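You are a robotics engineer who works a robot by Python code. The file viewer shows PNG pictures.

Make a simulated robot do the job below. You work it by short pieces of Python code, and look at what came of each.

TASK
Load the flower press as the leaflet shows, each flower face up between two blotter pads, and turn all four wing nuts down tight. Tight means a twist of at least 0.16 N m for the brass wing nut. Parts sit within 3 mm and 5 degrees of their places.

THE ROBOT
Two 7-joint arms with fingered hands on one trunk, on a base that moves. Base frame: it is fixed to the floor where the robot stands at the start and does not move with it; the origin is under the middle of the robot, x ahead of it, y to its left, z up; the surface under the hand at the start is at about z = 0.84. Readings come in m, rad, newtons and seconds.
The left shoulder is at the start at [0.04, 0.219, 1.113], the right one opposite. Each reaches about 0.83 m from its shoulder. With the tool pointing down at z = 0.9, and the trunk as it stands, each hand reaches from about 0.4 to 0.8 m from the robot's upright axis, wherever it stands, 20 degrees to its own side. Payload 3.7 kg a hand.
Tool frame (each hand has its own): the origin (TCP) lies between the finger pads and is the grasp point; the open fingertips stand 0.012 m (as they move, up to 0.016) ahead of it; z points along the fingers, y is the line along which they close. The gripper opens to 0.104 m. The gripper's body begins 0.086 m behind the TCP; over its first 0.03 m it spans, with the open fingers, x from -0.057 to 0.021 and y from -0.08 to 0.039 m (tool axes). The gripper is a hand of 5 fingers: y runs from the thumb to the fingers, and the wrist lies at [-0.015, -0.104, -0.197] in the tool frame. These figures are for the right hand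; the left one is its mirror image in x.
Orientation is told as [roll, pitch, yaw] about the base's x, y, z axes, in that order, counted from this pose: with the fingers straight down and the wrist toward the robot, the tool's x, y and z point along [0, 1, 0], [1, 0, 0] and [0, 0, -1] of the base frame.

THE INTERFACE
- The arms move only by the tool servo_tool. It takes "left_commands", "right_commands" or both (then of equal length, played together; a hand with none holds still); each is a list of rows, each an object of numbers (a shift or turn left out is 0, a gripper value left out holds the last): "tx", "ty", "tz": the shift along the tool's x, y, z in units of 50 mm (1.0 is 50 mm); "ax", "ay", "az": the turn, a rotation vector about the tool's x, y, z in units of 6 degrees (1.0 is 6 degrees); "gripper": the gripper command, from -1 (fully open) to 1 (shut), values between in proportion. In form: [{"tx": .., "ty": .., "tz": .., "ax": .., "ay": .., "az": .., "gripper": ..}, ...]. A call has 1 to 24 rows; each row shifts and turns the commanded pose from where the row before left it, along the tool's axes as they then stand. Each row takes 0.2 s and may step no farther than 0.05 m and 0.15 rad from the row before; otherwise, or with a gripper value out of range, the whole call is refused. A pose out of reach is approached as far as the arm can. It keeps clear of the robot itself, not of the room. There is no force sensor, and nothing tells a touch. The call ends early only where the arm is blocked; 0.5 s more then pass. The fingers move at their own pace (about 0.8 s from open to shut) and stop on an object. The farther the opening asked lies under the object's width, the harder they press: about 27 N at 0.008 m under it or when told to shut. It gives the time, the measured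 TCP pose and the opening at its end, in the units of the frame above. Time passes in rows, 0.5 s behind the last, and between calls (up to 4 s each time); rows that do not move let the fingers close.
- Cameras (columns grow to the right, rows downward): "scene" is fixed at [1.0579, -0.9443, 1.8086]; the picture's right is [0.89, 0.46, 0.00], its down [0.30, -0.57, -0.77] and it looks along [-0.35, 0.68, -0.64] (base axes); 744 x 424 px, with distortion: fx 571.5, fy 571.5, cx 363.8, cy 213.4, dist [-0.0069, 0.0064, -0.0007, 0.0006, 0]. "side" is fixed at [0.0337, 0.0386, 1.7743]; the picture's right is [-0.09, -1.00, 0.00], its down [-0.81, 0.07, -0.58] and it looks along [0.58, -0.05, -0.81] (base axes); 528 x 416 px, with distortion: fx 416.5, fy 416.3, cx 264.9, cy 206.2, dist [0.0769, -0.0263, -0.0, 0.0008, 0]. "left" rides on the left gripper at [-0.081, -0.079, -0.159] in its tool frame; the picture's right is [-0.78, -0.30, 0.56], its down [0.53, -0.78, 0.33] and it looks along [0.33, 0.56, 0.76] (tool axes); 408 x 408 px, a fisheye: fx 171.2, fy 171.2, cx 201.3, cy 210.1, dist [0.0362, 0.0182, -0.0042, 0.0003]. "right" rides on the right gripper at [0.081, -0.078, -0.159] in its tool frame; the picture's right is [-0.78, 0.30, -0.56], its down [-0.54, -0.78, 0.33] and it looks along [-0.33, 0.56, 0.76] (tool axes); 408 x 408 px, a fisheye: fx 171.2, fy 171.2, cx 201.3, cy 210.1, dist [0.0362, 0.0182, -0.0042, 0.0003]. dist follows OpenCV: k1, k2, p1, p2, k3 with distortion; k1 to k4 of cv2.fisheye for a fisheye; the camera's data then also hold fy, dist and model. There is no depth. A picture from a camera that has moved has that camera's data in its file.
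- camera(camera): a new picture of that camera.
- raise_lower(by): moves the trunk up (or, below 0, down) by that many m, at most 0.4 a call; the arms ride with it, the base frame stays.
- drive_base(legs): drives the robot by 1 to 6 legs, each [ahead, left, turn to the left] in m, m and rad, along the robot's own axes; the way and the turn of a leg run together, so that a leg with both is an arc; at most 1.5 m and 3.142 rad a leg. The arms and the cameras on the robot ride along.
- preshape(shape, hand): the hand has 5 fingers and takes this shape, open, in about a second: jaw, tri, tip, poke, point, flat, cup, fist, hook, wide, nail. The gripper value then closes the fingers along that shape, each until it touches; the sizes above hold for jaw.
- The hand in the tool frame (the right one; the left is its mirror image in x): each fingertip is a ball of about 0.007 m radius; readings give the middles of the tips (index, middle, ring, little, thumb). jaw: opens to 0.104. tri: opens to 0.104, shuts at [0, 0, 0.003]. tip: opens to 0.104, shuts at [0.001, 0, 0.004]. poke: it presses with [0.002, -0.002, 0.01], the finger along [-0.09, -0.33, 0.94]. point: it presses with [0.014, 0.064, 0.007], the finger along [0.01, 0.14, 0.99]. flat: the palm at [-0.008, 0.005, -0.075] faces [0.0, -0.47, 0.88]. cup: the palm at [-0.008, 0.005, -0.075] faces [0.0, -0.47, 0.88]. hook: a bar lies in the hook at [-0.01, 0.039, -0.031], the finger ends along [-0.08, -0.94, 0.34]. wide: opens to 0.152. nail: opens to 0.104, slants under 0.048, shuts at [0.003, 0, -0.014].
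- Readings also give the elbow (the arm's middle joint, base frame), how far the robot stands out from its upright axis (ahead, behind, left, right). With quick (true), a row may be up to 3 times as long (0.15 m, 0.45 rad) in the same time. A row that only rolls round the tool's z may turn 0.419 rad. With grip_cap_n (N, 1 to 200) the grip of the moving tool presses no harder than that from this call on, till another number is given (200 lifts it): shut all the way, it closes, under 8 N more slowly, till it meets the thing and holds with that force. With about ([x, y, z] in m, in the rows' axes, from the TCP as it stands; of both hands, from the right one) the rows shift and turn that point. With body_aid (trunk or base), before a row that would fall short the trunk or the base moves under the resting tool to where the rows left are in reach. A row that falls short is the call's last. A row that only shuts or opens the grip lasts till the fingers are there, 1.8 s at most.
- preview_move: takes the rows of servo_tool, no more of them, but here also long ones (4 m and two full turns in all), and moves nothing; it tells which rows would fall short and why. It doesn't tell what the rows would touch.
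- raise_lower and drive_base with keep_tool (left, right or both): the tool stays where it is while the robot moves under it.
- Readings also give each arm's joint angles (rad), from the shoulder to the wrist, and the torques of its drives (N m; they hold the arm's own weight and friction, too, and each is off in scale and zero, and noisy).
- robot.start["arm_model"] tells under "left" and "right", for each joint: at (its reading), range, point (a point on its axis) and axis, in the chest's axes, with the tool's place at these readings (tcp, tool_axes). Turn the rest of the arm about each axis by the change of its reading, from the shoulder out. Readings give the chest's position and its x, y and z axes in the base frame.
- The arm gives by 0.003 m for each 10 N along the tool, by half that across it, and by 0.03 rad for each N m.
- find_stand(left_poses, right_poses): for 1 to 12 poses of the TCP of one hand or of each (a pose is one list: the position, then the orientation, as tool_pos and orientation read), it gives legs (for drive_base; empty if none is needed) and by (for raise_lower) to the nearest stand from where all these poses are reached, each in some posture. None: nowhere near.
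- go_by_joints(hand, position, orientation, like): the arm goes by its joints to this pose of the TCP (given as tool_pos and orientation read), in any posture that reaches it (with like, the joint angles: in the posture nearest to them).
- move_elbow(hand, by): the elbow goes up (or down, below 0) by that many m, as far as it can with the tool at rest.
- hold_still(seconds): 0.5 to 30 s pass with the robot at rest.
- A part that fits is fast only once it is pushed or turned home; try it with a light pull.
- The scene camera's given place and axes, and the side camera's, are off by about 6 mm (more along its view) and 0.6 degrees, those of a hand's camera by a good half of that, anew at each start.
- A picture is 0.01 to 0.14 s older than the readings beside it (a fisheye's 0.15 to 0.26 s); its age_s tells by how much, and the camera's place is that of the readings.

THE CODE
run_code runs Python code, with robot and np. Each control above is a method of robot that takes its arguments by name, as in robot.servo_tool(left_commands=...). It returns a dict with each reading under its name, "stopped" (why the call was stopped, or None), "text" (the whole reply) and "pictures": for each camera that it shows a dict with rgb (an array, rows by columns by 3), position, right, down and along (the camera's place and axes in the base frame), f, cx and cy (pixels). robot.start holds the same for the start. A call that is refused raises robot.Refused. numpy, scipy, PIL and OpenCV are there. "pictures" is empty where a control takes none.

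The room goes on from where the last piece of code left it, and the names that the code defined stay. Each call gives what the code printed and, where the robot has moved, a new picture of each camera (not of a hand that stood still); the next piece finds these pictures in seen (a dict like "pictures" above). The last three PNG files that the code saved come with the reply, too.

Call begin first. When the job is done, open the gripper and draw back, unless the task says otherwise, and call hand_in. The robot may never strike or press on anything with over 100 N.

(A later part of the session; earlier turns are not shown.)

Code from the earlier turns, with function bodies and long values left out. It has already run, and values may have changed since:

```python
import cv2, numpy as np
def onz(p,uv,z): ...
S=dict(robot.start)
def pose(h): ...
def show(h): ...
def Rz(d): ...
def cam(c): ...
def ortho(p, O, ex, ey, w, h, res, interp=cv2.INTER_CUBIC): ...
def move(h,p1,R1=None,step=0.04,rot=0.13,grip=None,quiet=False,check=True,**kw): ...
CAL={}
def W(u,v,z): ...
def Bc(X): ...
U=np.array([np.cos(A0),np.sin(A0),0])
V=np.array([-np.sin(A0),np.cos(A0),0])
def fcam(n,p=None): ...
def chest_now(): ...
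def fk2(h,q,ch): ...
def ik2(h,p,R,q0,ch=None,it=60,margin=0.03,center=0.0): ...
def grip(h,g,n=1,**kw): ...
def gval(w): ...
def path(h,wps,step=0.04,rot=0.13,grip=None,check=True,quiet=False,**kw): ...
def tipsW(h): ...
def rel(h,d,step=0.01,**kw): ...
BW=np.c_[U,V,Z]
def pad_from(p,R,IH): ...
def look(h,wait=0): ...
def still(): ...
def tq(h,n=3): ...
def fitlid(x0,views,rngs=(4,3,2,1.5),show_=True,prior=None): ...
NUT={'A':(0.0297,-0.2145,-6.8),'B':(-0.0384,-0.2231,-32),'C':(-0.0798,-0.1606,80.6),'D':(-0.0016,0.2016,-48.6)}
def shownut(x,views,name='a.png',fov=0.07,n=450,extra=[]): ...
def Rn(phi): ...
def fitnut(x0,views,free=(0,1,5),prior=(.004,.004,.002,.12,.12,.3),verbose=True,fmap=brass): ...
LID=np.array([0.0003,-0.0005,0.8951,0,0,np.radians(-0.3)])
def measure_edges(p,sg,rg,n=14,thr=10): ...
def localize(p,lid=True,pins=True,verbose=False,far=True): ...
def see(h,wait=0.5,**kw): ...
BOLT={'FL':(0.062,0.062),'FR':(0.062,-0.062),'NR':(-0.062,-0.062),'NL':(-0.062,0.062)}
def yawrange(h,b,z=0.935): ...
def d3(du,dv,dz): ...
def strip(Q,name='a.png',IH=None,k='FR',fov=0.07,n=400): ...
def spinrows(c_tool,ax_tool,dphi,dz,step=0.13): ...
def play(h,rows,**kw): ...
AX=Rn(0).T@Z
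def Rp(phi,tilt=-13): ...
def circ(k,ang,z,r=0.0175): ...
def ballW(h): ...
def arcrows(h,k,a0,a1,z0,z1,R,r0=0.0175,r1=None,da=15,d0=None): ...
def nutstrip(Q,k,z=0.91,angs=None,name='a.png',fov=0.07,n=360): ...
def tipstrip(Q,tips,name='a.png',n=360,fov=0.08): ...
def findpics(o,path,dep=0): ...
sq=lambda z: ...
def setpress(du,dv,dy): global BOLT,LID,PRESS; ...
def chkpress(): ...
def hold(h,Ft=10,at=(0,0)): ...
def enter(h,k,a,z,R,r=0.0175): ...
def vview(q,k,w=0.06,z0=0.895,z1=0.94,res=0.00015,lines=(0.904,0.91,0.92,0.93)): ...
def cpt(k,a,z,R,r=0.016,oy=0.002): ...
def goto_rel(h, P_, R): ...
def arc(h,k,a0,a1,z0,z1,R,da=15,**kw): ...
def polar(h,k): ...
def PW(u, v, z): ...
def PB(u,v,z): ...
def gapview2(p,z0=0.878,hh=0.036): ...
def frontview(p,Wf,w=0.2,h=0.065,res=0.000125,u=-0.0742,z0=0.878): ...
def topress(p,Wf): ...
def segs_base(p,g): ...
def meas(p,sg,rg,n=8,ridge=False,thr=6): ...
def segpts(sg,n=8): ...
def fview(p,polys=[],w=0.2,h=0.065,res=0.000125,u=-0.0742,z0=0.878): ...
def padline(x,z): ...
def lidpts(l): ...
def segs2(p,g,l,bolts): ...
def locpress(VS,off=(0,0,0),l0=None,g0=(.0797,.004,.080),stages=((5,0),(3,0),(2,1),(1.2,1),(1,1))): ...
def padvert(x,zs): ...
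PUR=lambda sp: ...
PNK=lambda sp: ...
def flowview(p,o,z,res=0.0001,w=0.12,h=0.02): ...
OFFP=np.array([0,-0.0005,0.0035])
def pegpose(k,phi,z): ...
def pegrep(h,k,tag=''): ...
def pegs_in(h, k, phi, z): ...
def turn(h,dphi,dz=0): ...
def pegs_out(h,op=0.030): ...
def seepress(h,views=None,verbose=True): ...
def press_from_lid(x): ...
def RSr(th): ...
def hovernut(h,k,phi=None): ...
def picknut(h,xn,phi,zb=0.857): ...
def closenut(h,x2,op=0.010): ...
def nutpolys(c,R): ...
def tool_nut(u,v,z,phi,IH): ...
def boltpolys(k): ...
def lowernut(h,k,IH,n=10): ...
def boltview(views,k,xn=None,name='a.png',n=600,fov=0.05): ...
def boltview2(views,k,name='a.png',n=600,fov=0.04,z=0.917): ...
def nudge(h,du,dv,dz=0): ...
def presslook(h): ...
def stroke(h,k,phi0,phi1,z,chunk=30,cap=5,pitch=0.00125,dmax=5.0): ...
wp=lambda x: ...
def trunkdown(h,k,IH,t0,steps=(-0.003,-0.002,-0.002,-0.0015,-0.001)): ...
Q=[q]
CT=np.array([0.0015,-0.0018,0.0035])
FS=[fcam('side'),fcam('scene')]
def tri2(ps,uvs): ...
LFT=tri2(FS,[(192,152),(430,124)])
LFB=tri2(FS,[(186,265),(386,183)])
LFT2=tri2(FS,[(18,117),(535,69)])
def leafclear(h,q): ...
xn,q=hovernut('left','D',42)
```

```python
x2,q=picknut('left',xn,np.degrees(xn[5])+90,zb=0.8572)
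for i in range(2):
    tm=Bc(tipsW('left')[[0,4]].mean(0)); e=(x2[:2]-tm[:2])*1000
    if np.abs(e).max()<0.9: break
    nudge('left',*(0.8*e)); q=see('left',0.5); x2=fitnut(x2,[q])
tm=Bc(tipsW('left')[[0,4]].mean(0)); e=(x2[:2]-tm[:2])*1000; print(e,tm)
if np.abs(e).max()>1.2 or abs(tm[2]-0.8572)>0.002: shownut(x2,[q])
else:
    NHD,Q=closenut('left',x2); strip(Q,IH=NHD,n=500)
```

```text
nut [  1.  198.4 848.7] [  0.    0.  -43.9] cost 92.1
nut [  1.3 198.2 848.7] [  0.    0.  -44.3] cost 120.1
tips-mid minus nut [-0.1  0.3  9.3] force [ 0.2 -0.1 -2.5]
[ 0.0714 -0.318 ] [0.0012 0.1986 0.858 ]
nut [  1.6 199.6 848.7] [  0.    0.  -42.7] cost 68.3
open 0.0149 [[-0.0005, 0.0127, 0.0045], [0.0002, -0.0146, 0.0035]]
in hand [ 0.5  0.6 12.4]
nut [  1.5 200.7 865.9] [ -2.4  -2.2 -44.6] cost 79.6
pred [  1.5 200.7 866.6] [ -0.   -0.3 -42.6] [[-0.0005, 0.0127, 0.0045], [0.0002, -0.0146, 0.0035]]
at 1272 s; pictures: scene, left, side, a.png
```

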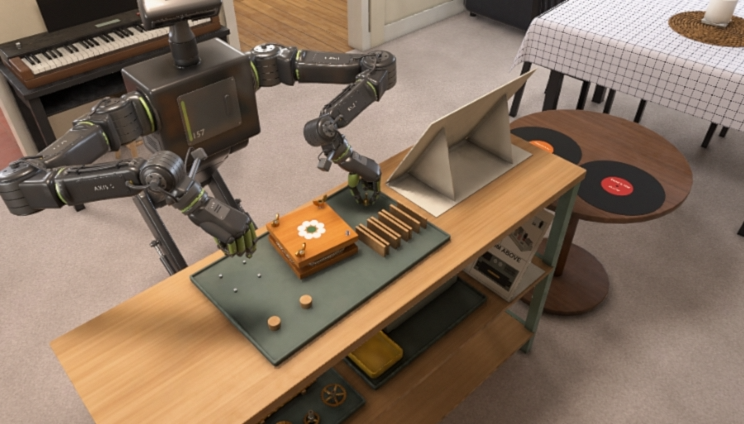

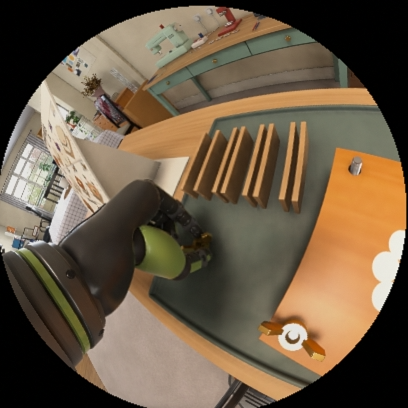

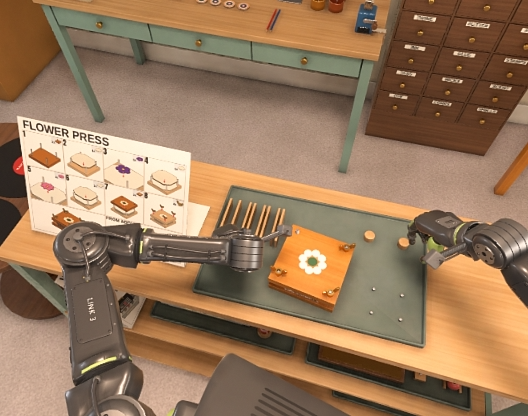

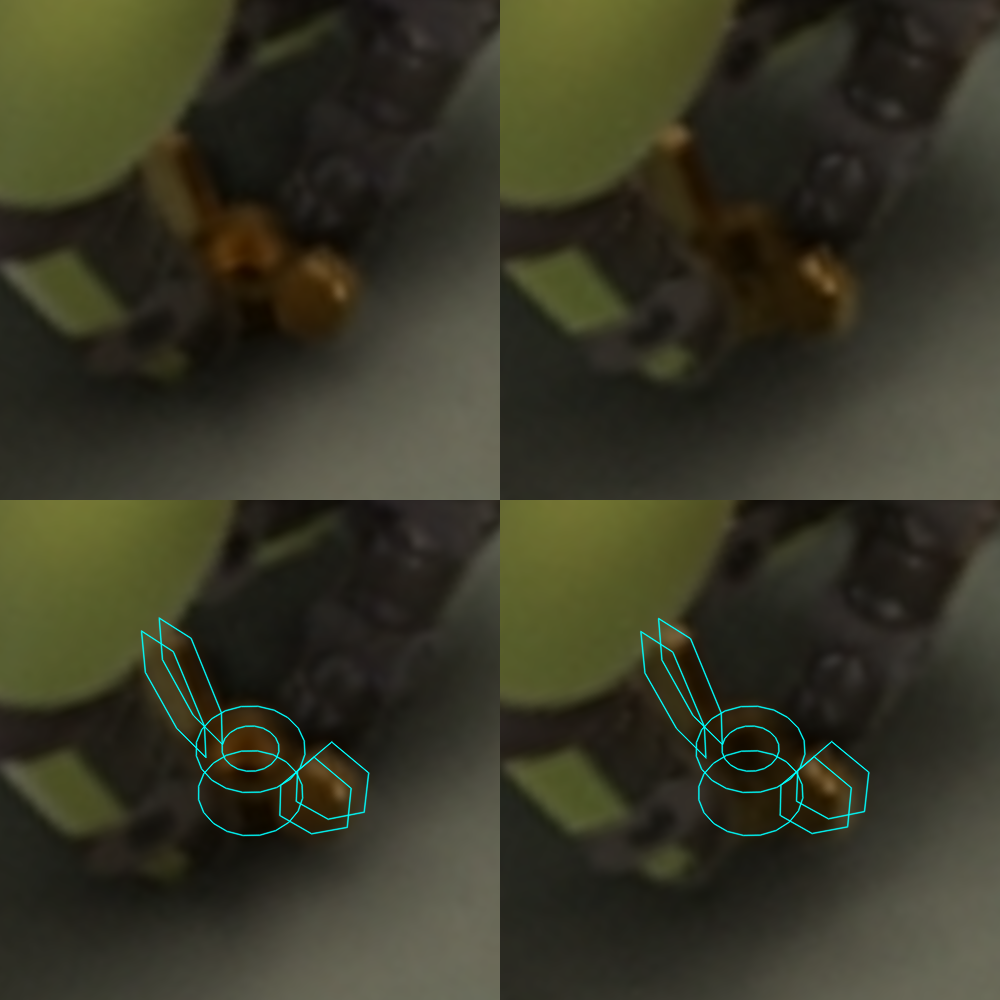

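```python
NHD=(np.array([0.0007,0.0,0.0135]),NHD[1])
rel('left',d3(0,0,85),step=0.015)
path('left',[tool_nut(0.04,0.14,0.955,5,NHD),tool_nut(*BOLT['FL'],0.95,-35,NHD)],step=0.025,quiet=True)
grip('right',gval(0.012),2)
move('right',W(0.15,-0.08,0.98),Rp(50,-25),quiet=True); move('right',W(0.162,-0.018,0.95),Rp(50,-25),step=0.015,quiet=True)
move('left',*tool_nut(*BOLT['FL'],0.932,-35,NHD),step=0.008,quiet=True); q=see('left',0.5); qr=see('right',0)
boltview([q,qr],'FL',pad_from(q['tp'],q['tR'],NHD),'b.png',n=500,fov=0.07)
move('left',*tool_nut(*BOLT['FL'],0.920,-35,NHD),step=0.004,quiet=True)
t0=tq('left',2); q=see('left',0,verbose=True); qr=see('right',0,verbose=True); xn=pad_from(q['tp'],q['tR'],NHD); print(((xn[:2]-BOLT['FL'])*1000).round(1),xn[2])
boltview2([q,qr],'FL')
```

```text
view az 13 el 57 dist 0.216
view az 58 el 42 dist 0.213
loc left far 37 pins 0 edge 48 dpos [-0.3 -0.5  0.3] drot [-0.6 -0.9  2.8]
loc right far 56 pins 0 edge 31 dpos [-0.1 -0.  -2.2] drot [ 0.9 -1.1 -2.3]
[ 0.9 -1.2] 0.9200525967748048
view az 12 el 55 dist 0.203
view az 58 el 42 dist 0.213
at 1285 s; pictures: scene, right, left, side, b.png, a.png
```

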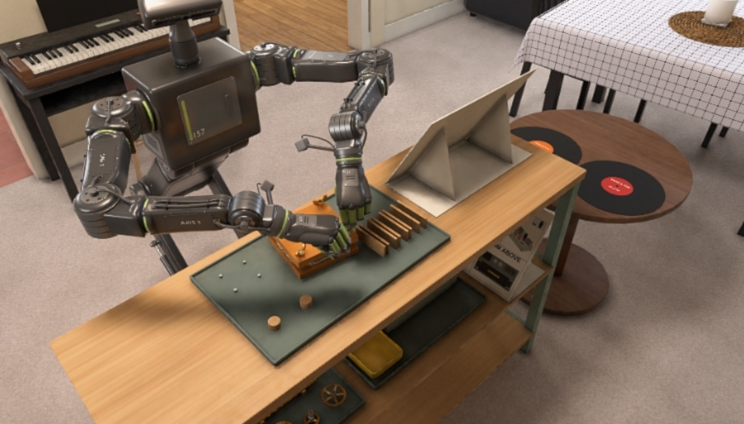

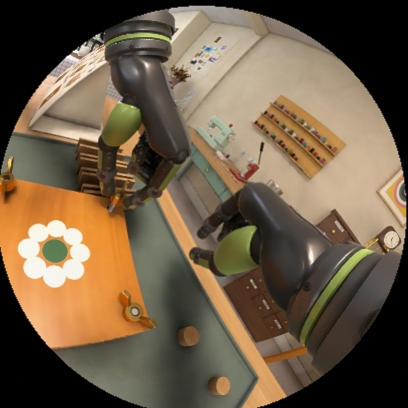

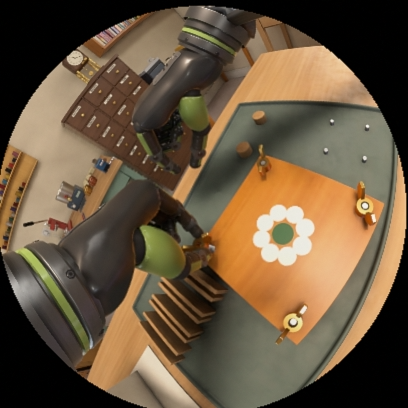

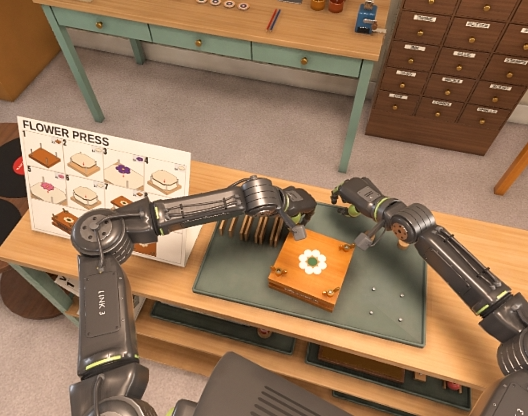

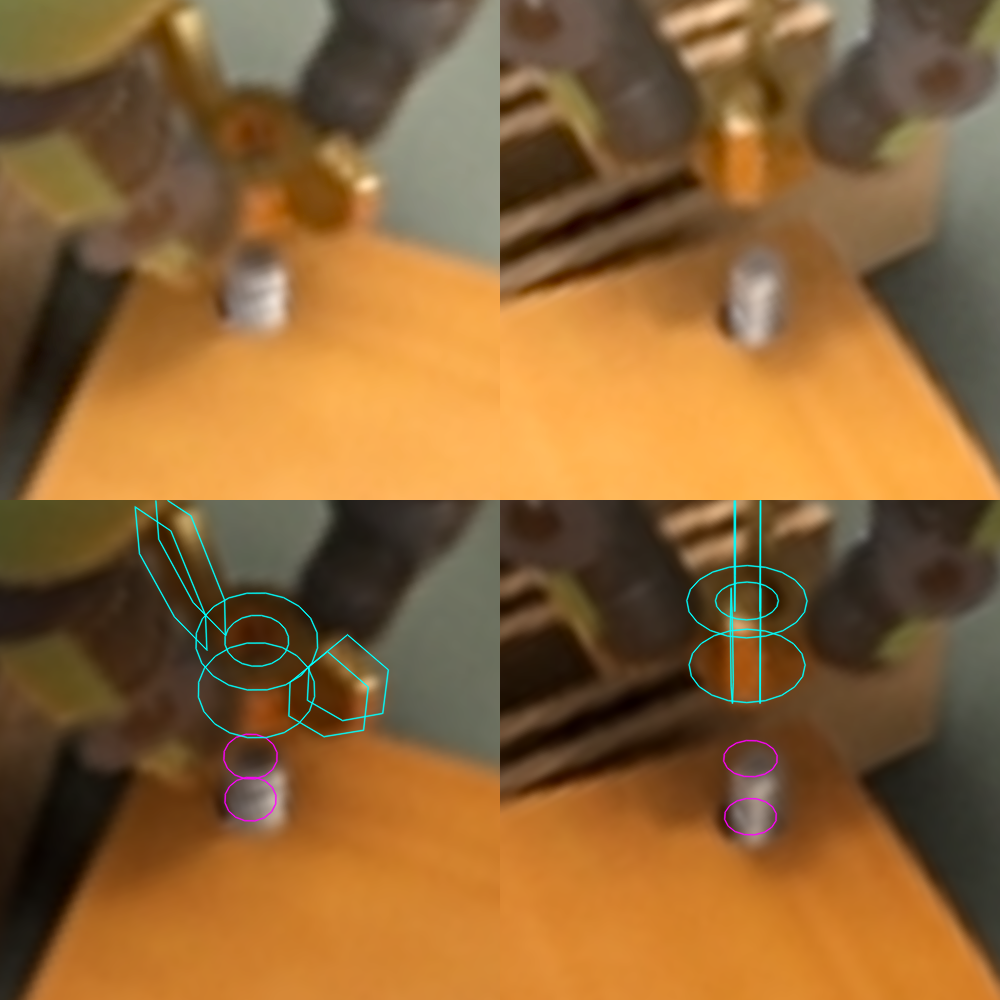

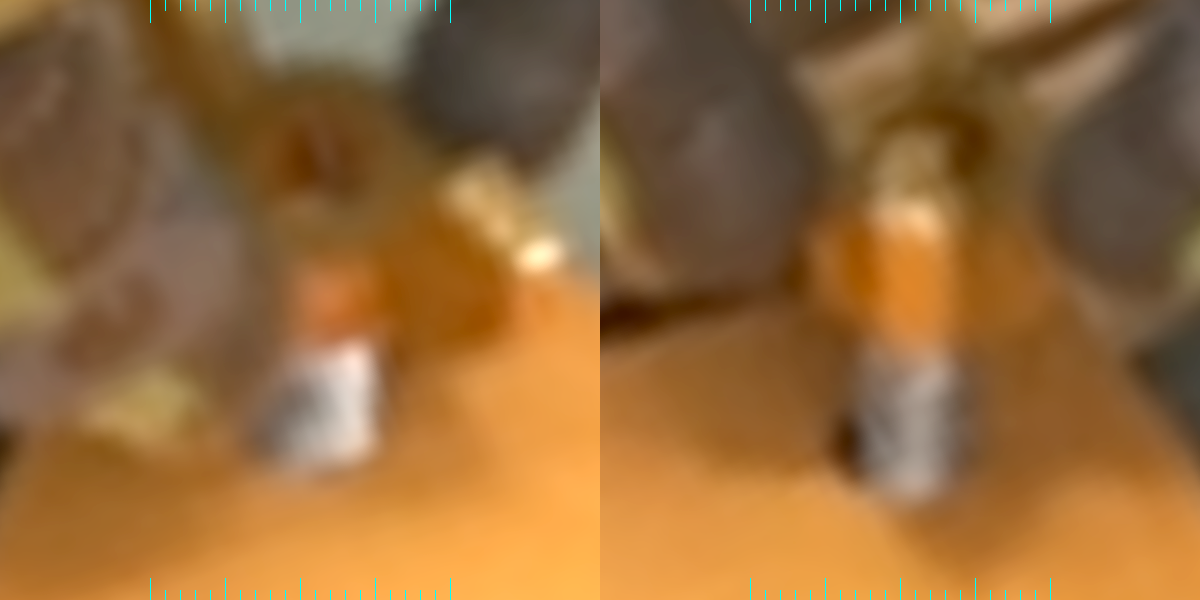

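```python
nudge('left',-1.0,-0.2,-1.5)
t0=tq('left',2); q=see('left',0); qr=see('right',0); xn=pad_from(q['tp'],q['tR'],NHD); print(((xn[:2]-BOLT['FL'])*1000).round(1),xn[2])
boltview2([q,qr],'FL')
```

```text
[-0.2 -1.3] 0.9184526057360514
view az 12 el 54 dist 0.203
view az 59 el 42 dist 0.212
at 1287 s; pictures: scene, side, a.png
```

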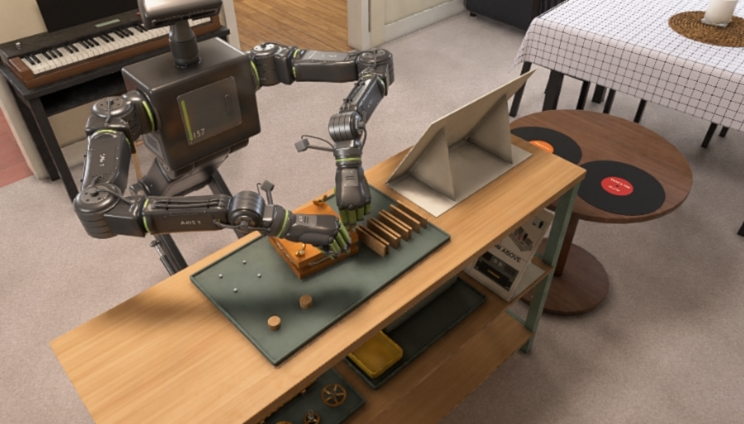

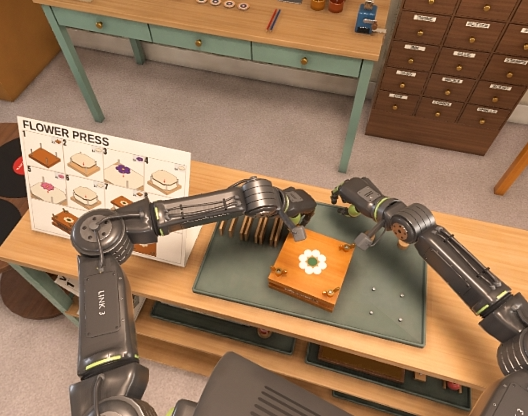

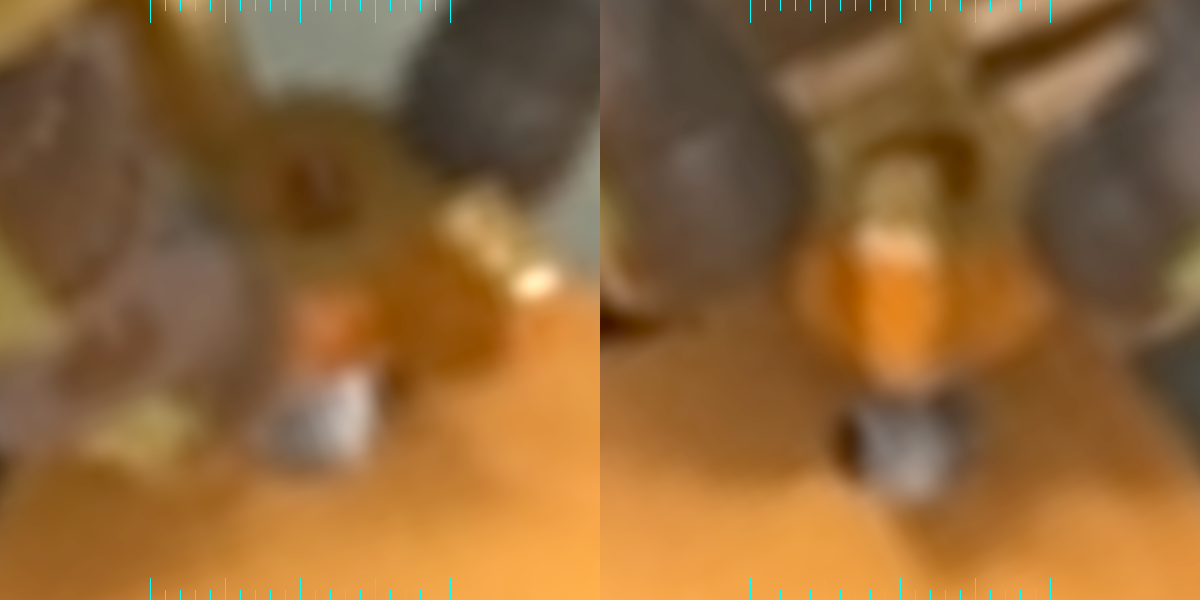

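```python
Q=trunkdown('left','FL',NHD,t0)
boltview2(Q[min(1,len(Q)-1)],'FL','b.png'); boltview2(Q[-1],'FL')
```

```text
[-0.7 -1.6] 916.0 [0.2 0.2 0.2] [[-0.5, 12.7, 4.5], [0.2, -14.6, 3.5]]
[-0.3 -0.9] 913.6 [ 0.7  0.1 -0.3] [[-0.5, 12.7, 4.5], [0.2, -14.6, 3.5]]
[-0.4 -1.2] 911.6 [-0.   0.2  0.3] [[-0.5, 12.7, 4.5], [0.2, -14.6, 3.5]]
[-0.6 -1.5] 910.3 [-0.5  1.   1. ] [[-0.5, 12.7, 4.5], [0.2, -14.6, 3.5]]
[-0.7 -1.7] 909.1 [ 0.9  1.2 -0. ] [[-1.3, 13.0, 3.0], [-0.4, -13.3, 2.1]]
view az 12 el 54 dist 0.199
view az 59 el 41 dist 0.209
view az 12 el 53 dist 0.195
view az 59 el 41 dist 0.206
at 1296 s; pictures: scene, right, left, side, b.png, a.png
```

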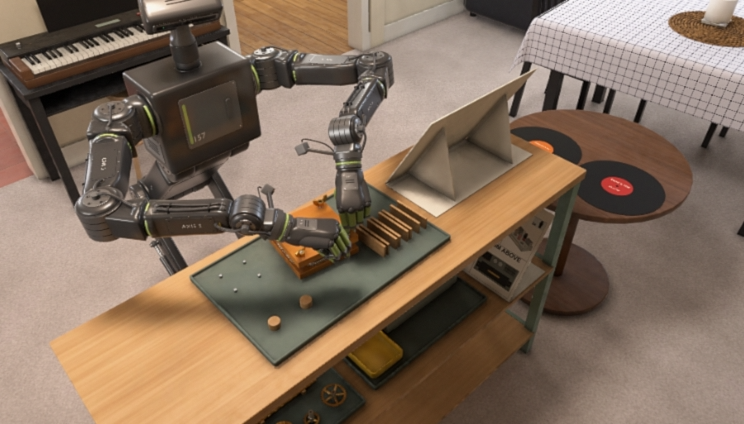

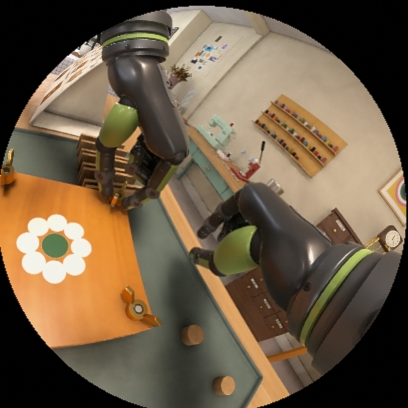

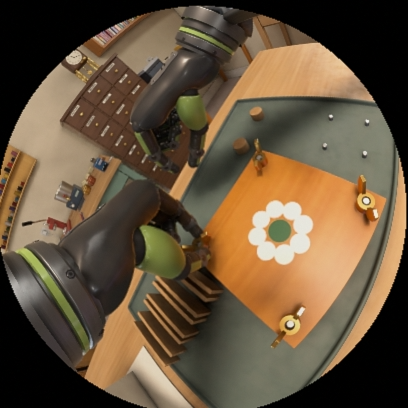

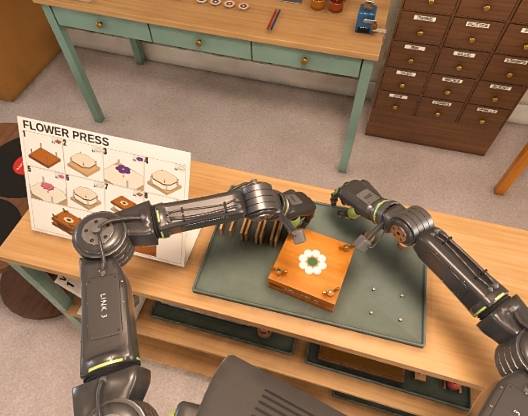

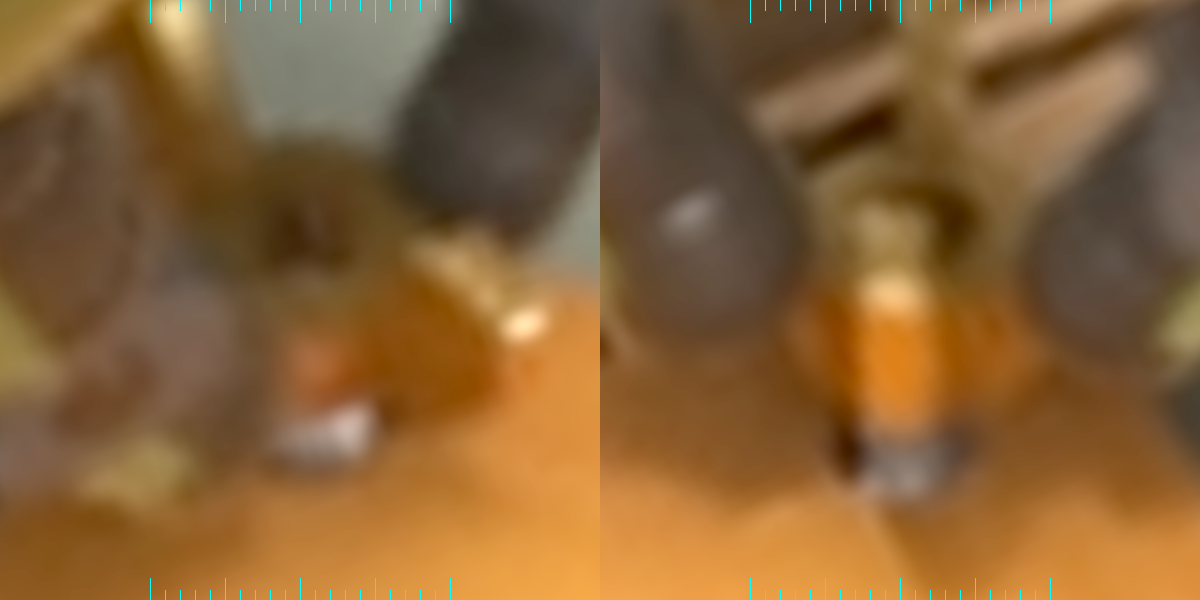

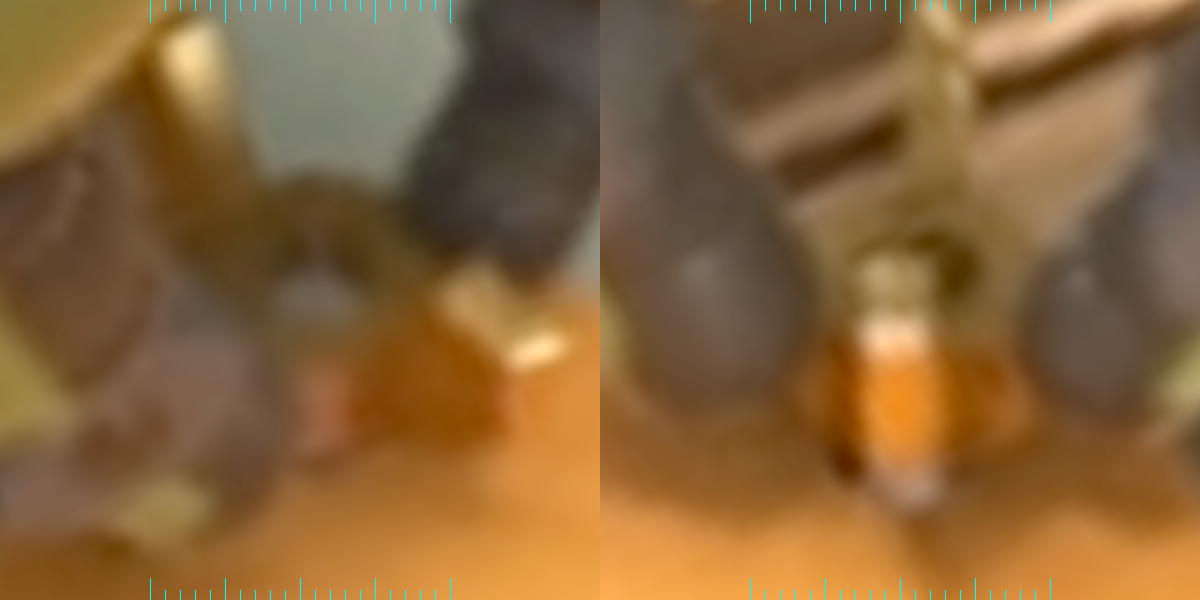

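```python
move('right',W(0.14,-0.1,0.99),Rp(50,-15),quiet=True); move('right',W(0.06,-0.22,1.0),Rn(40),quiet=True)
q=see('left',0); Q=[q]; CT=np.array([0.0,-0.0003,0.0035])
for i in range(3):
    play('left',spinrows(CT,AX,-80/3,-0.00015)); Q.append(see('left',0.5)); ft=pegrep('left','FL'); print(S['left_joint torques'][4:])
    if abs(ft[1,0])>8: break
print(presslook('left')[0],PRESS); show('left')
nutstrip(Q,'FL',0.909,[55,55,28,30],n=450)
```

```text
yaw -62 mid [-4.  -3.1] z [920.2 920.5] r [14.2 12.4] ang [ 97. 141.] tips [[-1.2, 11.4], [-0.8, -13.2]]
[-0.42, 1.16, 0.0]
 yaw -89 mid [-1.9  3.6] z [924.  924.8] r [ 9.1 16.5] ang [82. 99.] tips [[-1.0, 12.0], [-1.7, -13.3]]
[0.63, 1.02, 0.17]
 yaw -113 mid [-3.6  0.9] z [919.6 919.7] r [13.9 12.9] ang [53. 85.] tips [[-1.0, 12.0], [-1.7, -13.7]]
[1.19, 0.41, 0.17]
[21.0355 10.2184 -8.3295] [19.8459 10.2534 -7.4037]
left pos [ 0.558  -0.0886  0.9224] ori [ 0.0006 -0.0239 -2.349 ] open 0.0151 q [1.531, 0.241, -1.337, 0.77, 2.049, -1.625, -1.44] t 1303.4
at 1303 s; pictures: scene, right, left, side, a.png
```

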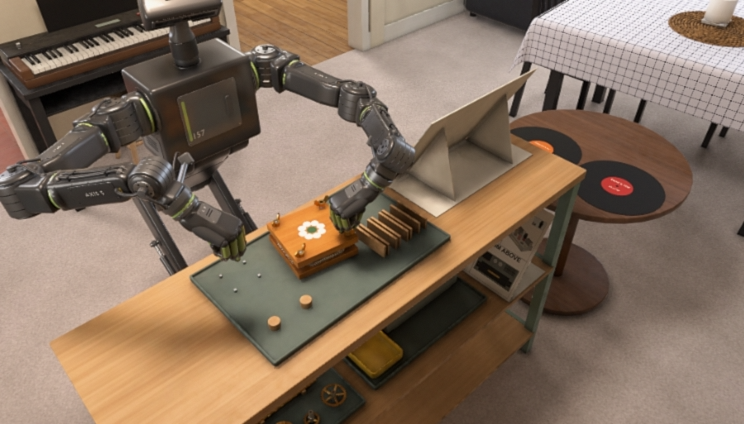

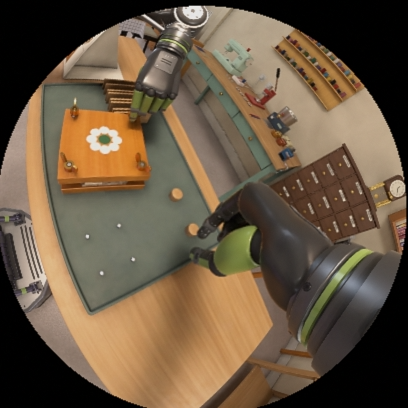

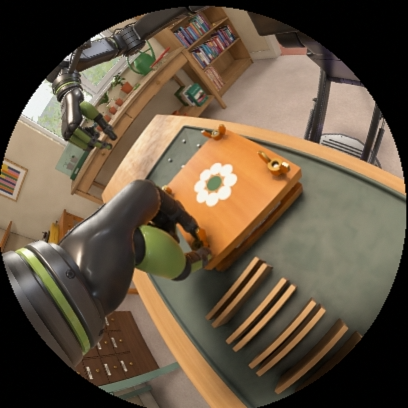

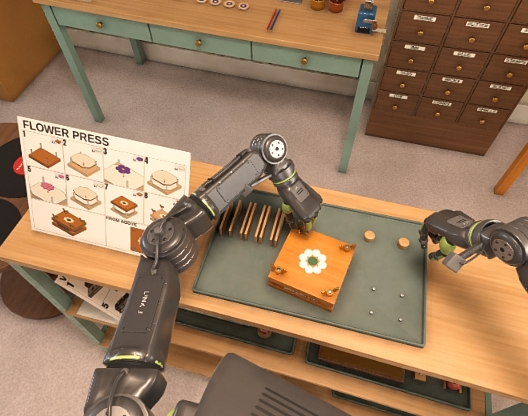

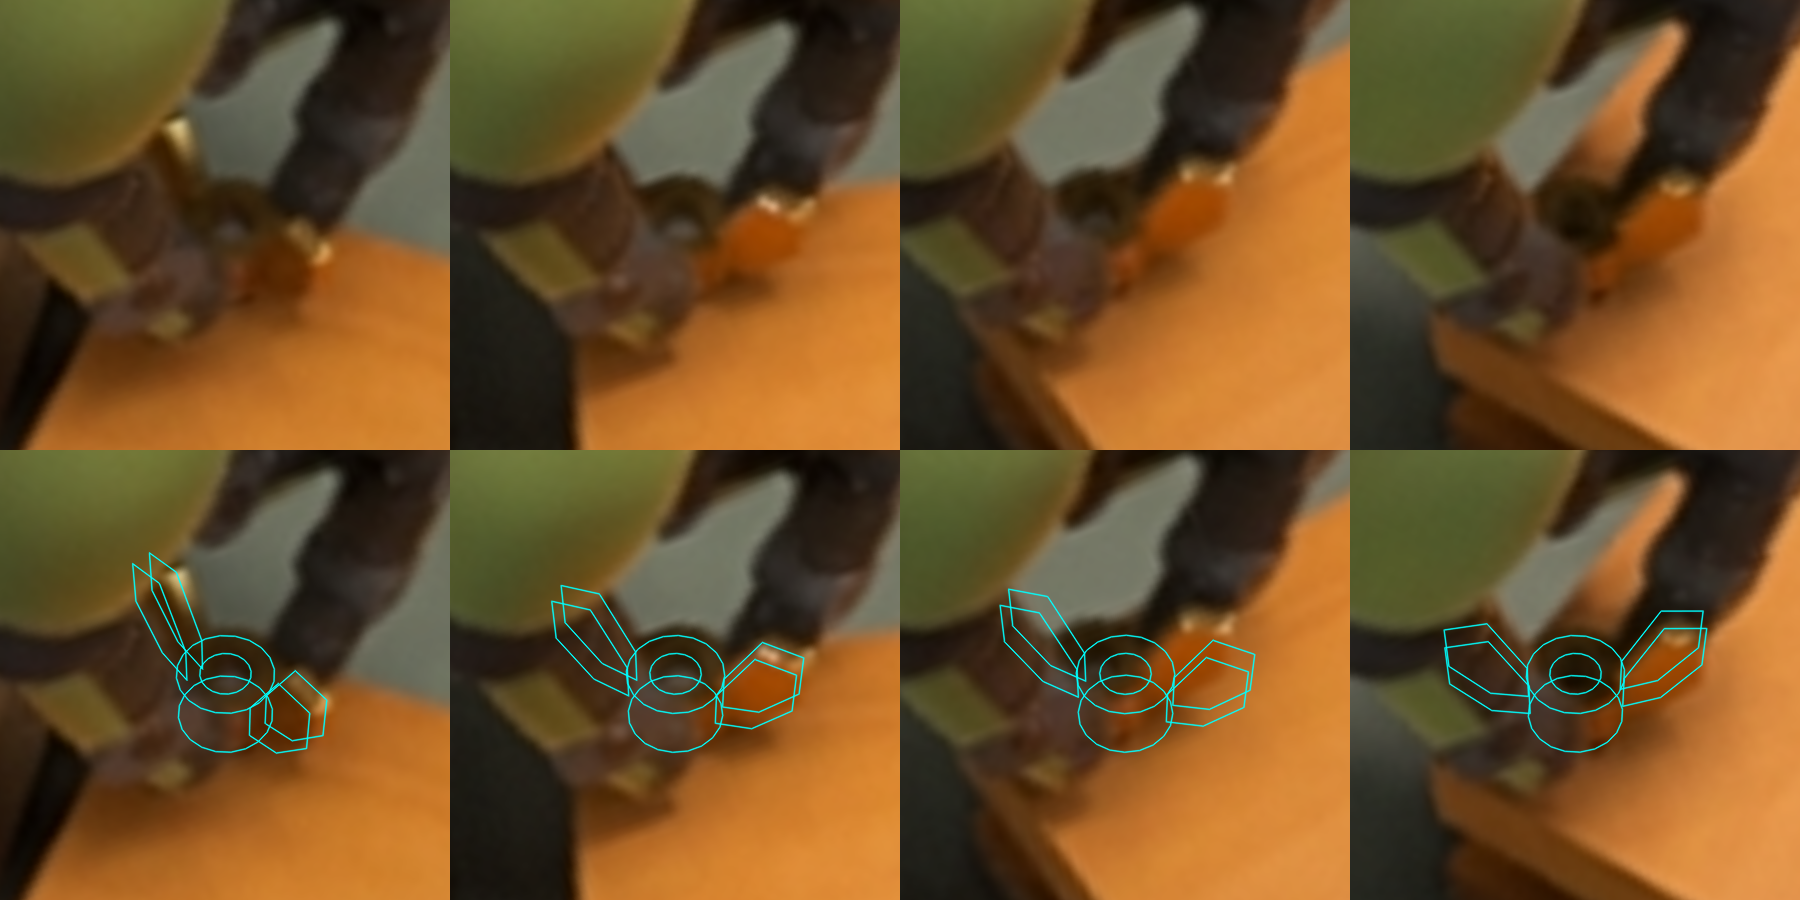

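```python
OBS={}
def obs_patches(p,pts):
    return [cv2.cvtColor(ortho(p,X,-V,U,0.06,0.06,0.0004),cv2.COLOR_RGB2LAB).astype(np.float32) for X in pts]
def obs_ref(o,keys):
    p=look(o,0); pts=[W(*BOLT[k],0.912) for k in keys]; OBS.update(o=o,p=p,pts=pts,ref=obs_patches(p,pts))
def obs_shift():
    p=dict(OBS['p']); p['rgb']=cam(OBS['o'])['rgb']; out=[]
    for a,b in zip(OBS['ref'],obs_patches(p,OBS['pts'])):
        r=cv2.matchTemplate(b,a[30:-30,30:-30],cv2.TM_CCOEFF_NORMED); j,i=np.unravel_index(r.argmax(),r.shape)
        sub=lambda m,c,n:0 if c in(0,n-1) else 0.5*(m[c-1]-m[c+1])/(m[c-1]-2*m[c]+m[c+1])
        out.append([-(j+sub(r[:,i],j,r.shape[0])-30)*0.4,-(i+sub(r[j],i,r.shape[1])-30)*0.4])
    return np.array(out)
def stroke2(h,k,phi0,phi1,z,chunk=31,cap=5,pitch=0.0011,dmax=5.5):
    pegs_out(h)
    y=BW.T@pose(h)[1][:,1]; cur=np.degrees(np.arctan2(y[1],y[0]))
    play(h,spinrows(OFFP,AX,phi0-cur,0,step=0.145))
    q0=see(h,0.5,lid=False); s0=obs_shift()
    if np.abs(s0).max()>2.0: print('press moved?',s0.round(1)); return None,[q0]
    move(h,*pegpose(k,phi0,z),step=0.006,quiet=True); q1=see(h,0.5,lid=False); ft=pegrep(h,k,'in')
    grip(h,gval(0.011),1,grip_cap_n=cap); grip(h,gval(0.011),3); Q=[q0,q1]; phi=phi0; log=[]
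    while phi>phi1+1e-6:
        d=min(chunk,phi-phi1); ok=turn(h,-d,-pitch*d/360); phi-=d; t7=S[h+'_joint torques'][6]
        s=obs_shift(); Q.append(look(h,0)); ft=np.array(S[h+'_fingertips'])[[0,4]]*1000; dfl=ft[0,0]-ft[1,0]; mv=np.abs(s-s0).max()
        log.append('%d: d%.1f m%.1f t7 %.2f'%(phi,dfl,mv,t7))
        if not ok or dfl>dmax or mv>1.8: print(' | '.join(log)); print('RESISTANCE at',phi,ft.round(1).tolist(),s.round(1).tolist()); return phi,Q
    print(' | '.join(log)); return 'free',Q
qr=see('right',0.5,lid=False); ql=see('left',0,lid=False)
x=fitlid(LID,[qr,fcam('side')],rngs=(4,3,2,1.5),show_=False,prior=(.01,.01,.0003,.003,.003,.3)); press_from_lid(x)
obs_ref('right',['FR','NR']); print(obs_shift())
zD=0.9185; nD=1
res,Q=stroke2('left','FL',72,-114,zD); zD-=0.00055
nutstrip([Q[0],Q[1],Q[3],Q[5],Q[-1]],'FL',0.909,[25,25,-25,-87,-149],n=380)
```

```text
lid [ 20.7  10.8 895.8] [ 0.4 -0.5 -9.2]
press [21.1 10.2 -9. ]
[[-0.0122 -0.0301]
 [ 0.0045  0.0027]]
in yaw 72 mid [-1.  -0.4] z [919.7 919.9] r [22.1 23.5] ang [75. 71.] tips [[0.3, 22.0], [-0.5, -23.5]]
41: d1.5 m0.3 t7 0.20 | 10: d0.1 m0.8 t7 0.10 | -21: d-0.8 m0.9 t7 0.16 | -52: d-1.9 m0.9 t7 0.21 | -83: d0.6 m0.7 t7 0.30 | -114: d1.1 m0.7 t7 0.30
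at 1325 s; pictures: scene, side, a.png
```

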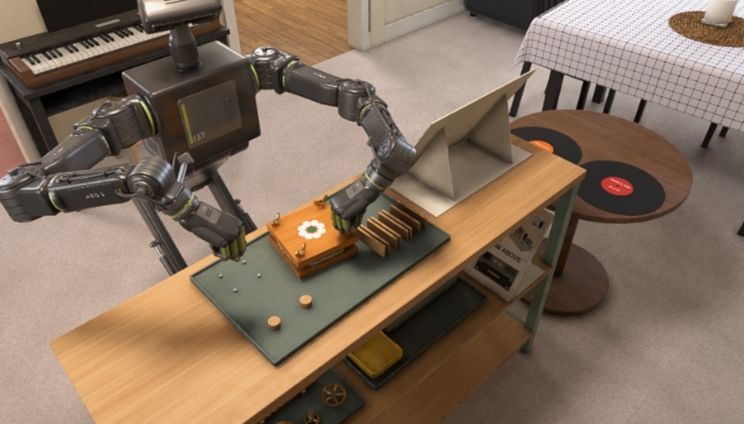

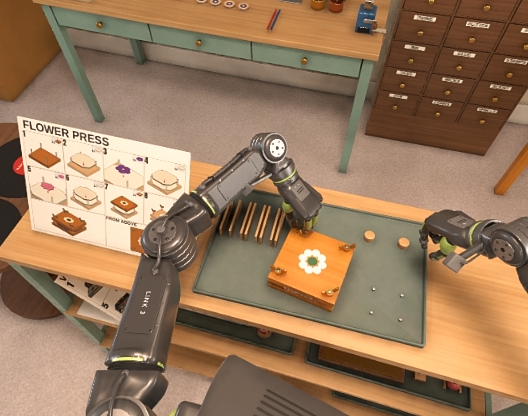

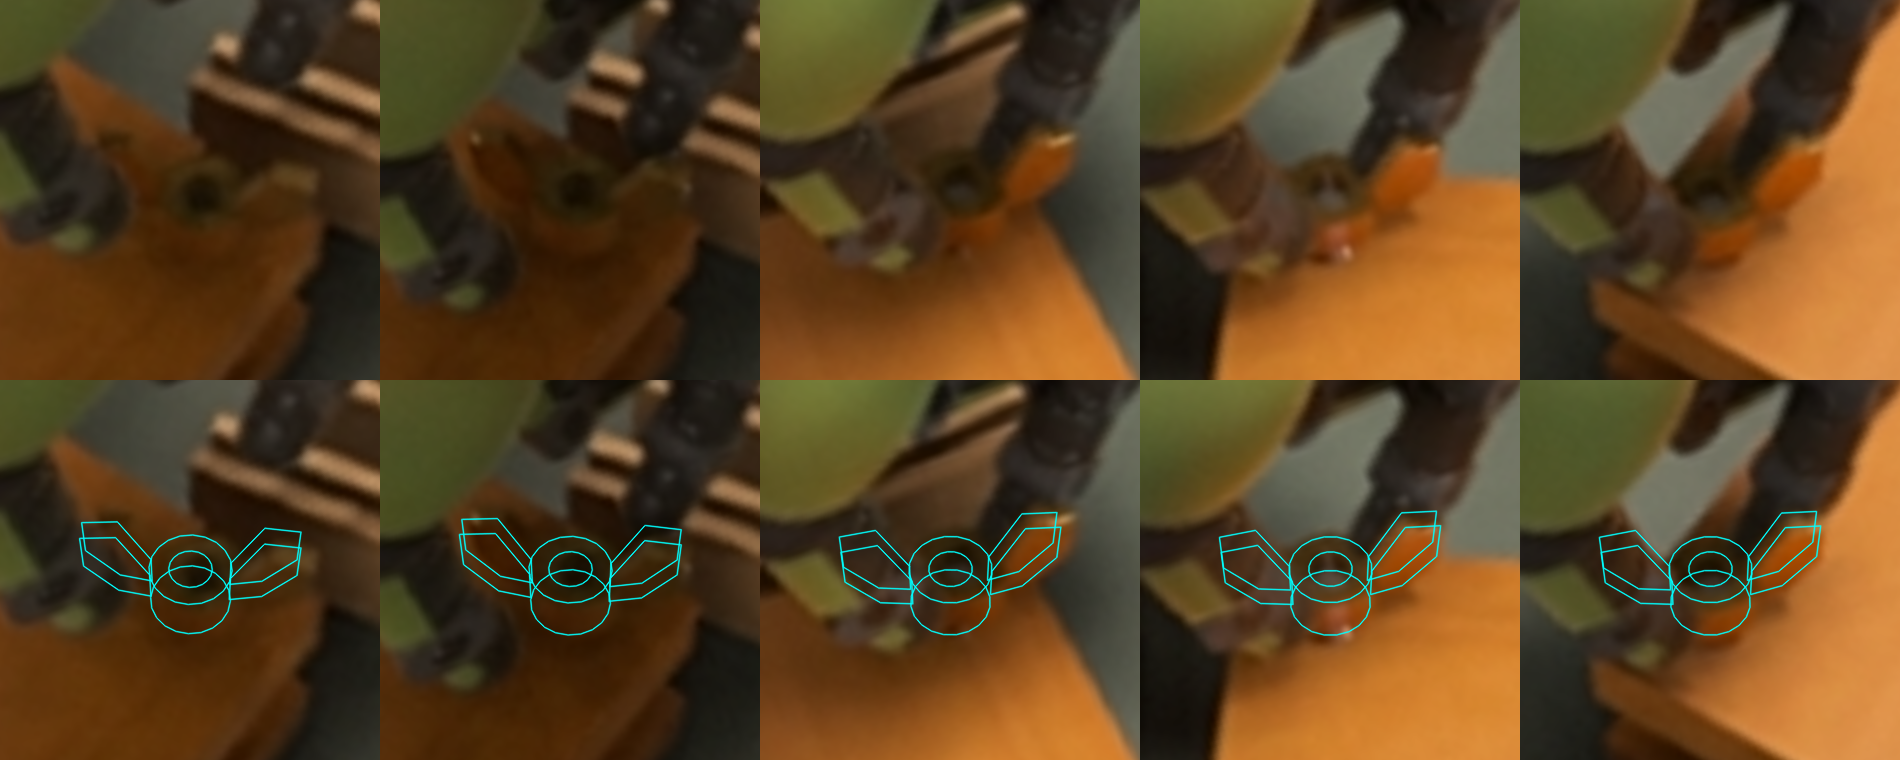

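```python
def obs_update(keys,thr=0.7):
    s=obs_shift()
    if np.abs(s).max()<thr: return
    P0=np.array([BOLT[k] for k in keys])*1000; P1=P0+s; d0=P0[1]-P0[0]; d1=P1[1]-P1[0]
    da=np.arctan2(d0[0]*d1[1]-d0[1]*d1[0],d0@d1); M=Rz(np.degrees(da))[:2,:2]; c=P1.mean(0)+M@(PRESS[:2]-P0.mean(0))
    setpress(c[0],c[1],PRESS[2]+np.degrees(da)); print('press now',PRESS.round(1)); obs_ref(OBS['o'],keys)
HQ=[Q[0]]
for i in range(5):
    obs_update(['FR','NR'])
    res,Q=stroke2('left','FL',72,-114,zD); zD-=0.00055; nD+=1; HQ.append(Q[0])
    if res!='free': break
print(res,nD,zD)
nutstrip([Q[0],Q[1],Q[3],Q[-2],Q[-1]],'FL',0.9065,[28,28,-25,-118,-149],n=380)
```

```text
press now [20.5 10.7 -8.7]
in yaw 72 mid [-0.2 -0.2] z [919.2 920.4] r [22.7 23.2] ang [72. 72.] tips [[0.5, 22.8], [0.5, -23.1]]
41: d0.7 m0.2 t7 0.17 | 10: d0.4 m0.4 t7 0.27 | -21: d-1.0 m1.0 t7 0.14 | -52: d-0.7 m0.5 t7 0.21 | -83: d-1.5 m0.8 t7 0.22 | -114: d-1.5 m0.5 t7 0.11
in yaw 72 mid [ 1.2 -2.6] z [916.8 918. ] r [20.8 24.9] ang [65. 75.] tips [[-1.5, 21.8], [-0.5, -23.6]]
41: d-0.3 m0.2 t7 0.16 | 10: d-0.3 m0.5 t7 0.23 | -21: d1.0 m0.3 t7 0.25 | -52: d1.2 m0.8 t7 0.25 | -83: d-1.4 m0.9 t7 0.17 | -114: d-1.4 m0.5 t7 0.28
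press now [20.6  9.9 -8.9]
in yaw 72 mid [1.  0.7] z [916.8 916.2] r [24.1 22.2] ang [71. 75.] tips [[0.7, 22.8], [-0.1, -23.5]]
41: d0.4 m0.7 t7 0.23 | 10: d0.4 m0.5 t7 0.18 | -21: d-0.5 m0.2 t7 0.29 | -52: d-1.6 m0.4 t7 0.34 | -83: d-0.8 m0.4 t7 0.25 | -114: d0.1 m0.4 t7 -0.01
in yaw 72 mid [-0.9  2.1] z [914.9 915.4] r [24.  20.6] ang [75. 67.] tips [[-0.2, 22.0], [0.5, -22.5]]
41: d-0.5 m0.5 t7 0.28 | 10: d-0.6 m0.5 t7 0.11 | -21: d-1.0 m0.2 t7 0.19 | -52: d-0.3 m0.6 t7 0.34 | -83: d-2.1 m0.5 t7 0.30 | -114: d-0.9 m1.1 t7 0.24
press now [20.2 10.5 -8.7]
in yaw 72 mid [-0.5  2. ] z [915.1 915.6] r [24.  20.6] ang [74. 68.] tips [[-0.6, 21.8], [0.0, -22.7]]
41: d2.4 m0.4 t7 0.13 | 10: d1.1 m0.7 t7 0.15 | -21: d-0.3 m0.4 t7 0.18 | -52: d-0.3 m0.4 t7 0.28 | -83: d0.1 m0.5 t7 0.26 | -114: d0.7 m0.9 t7 0.24
free 6 0.9151999999999997
at 1430 s; pictures: scene, left, side, a.png
```

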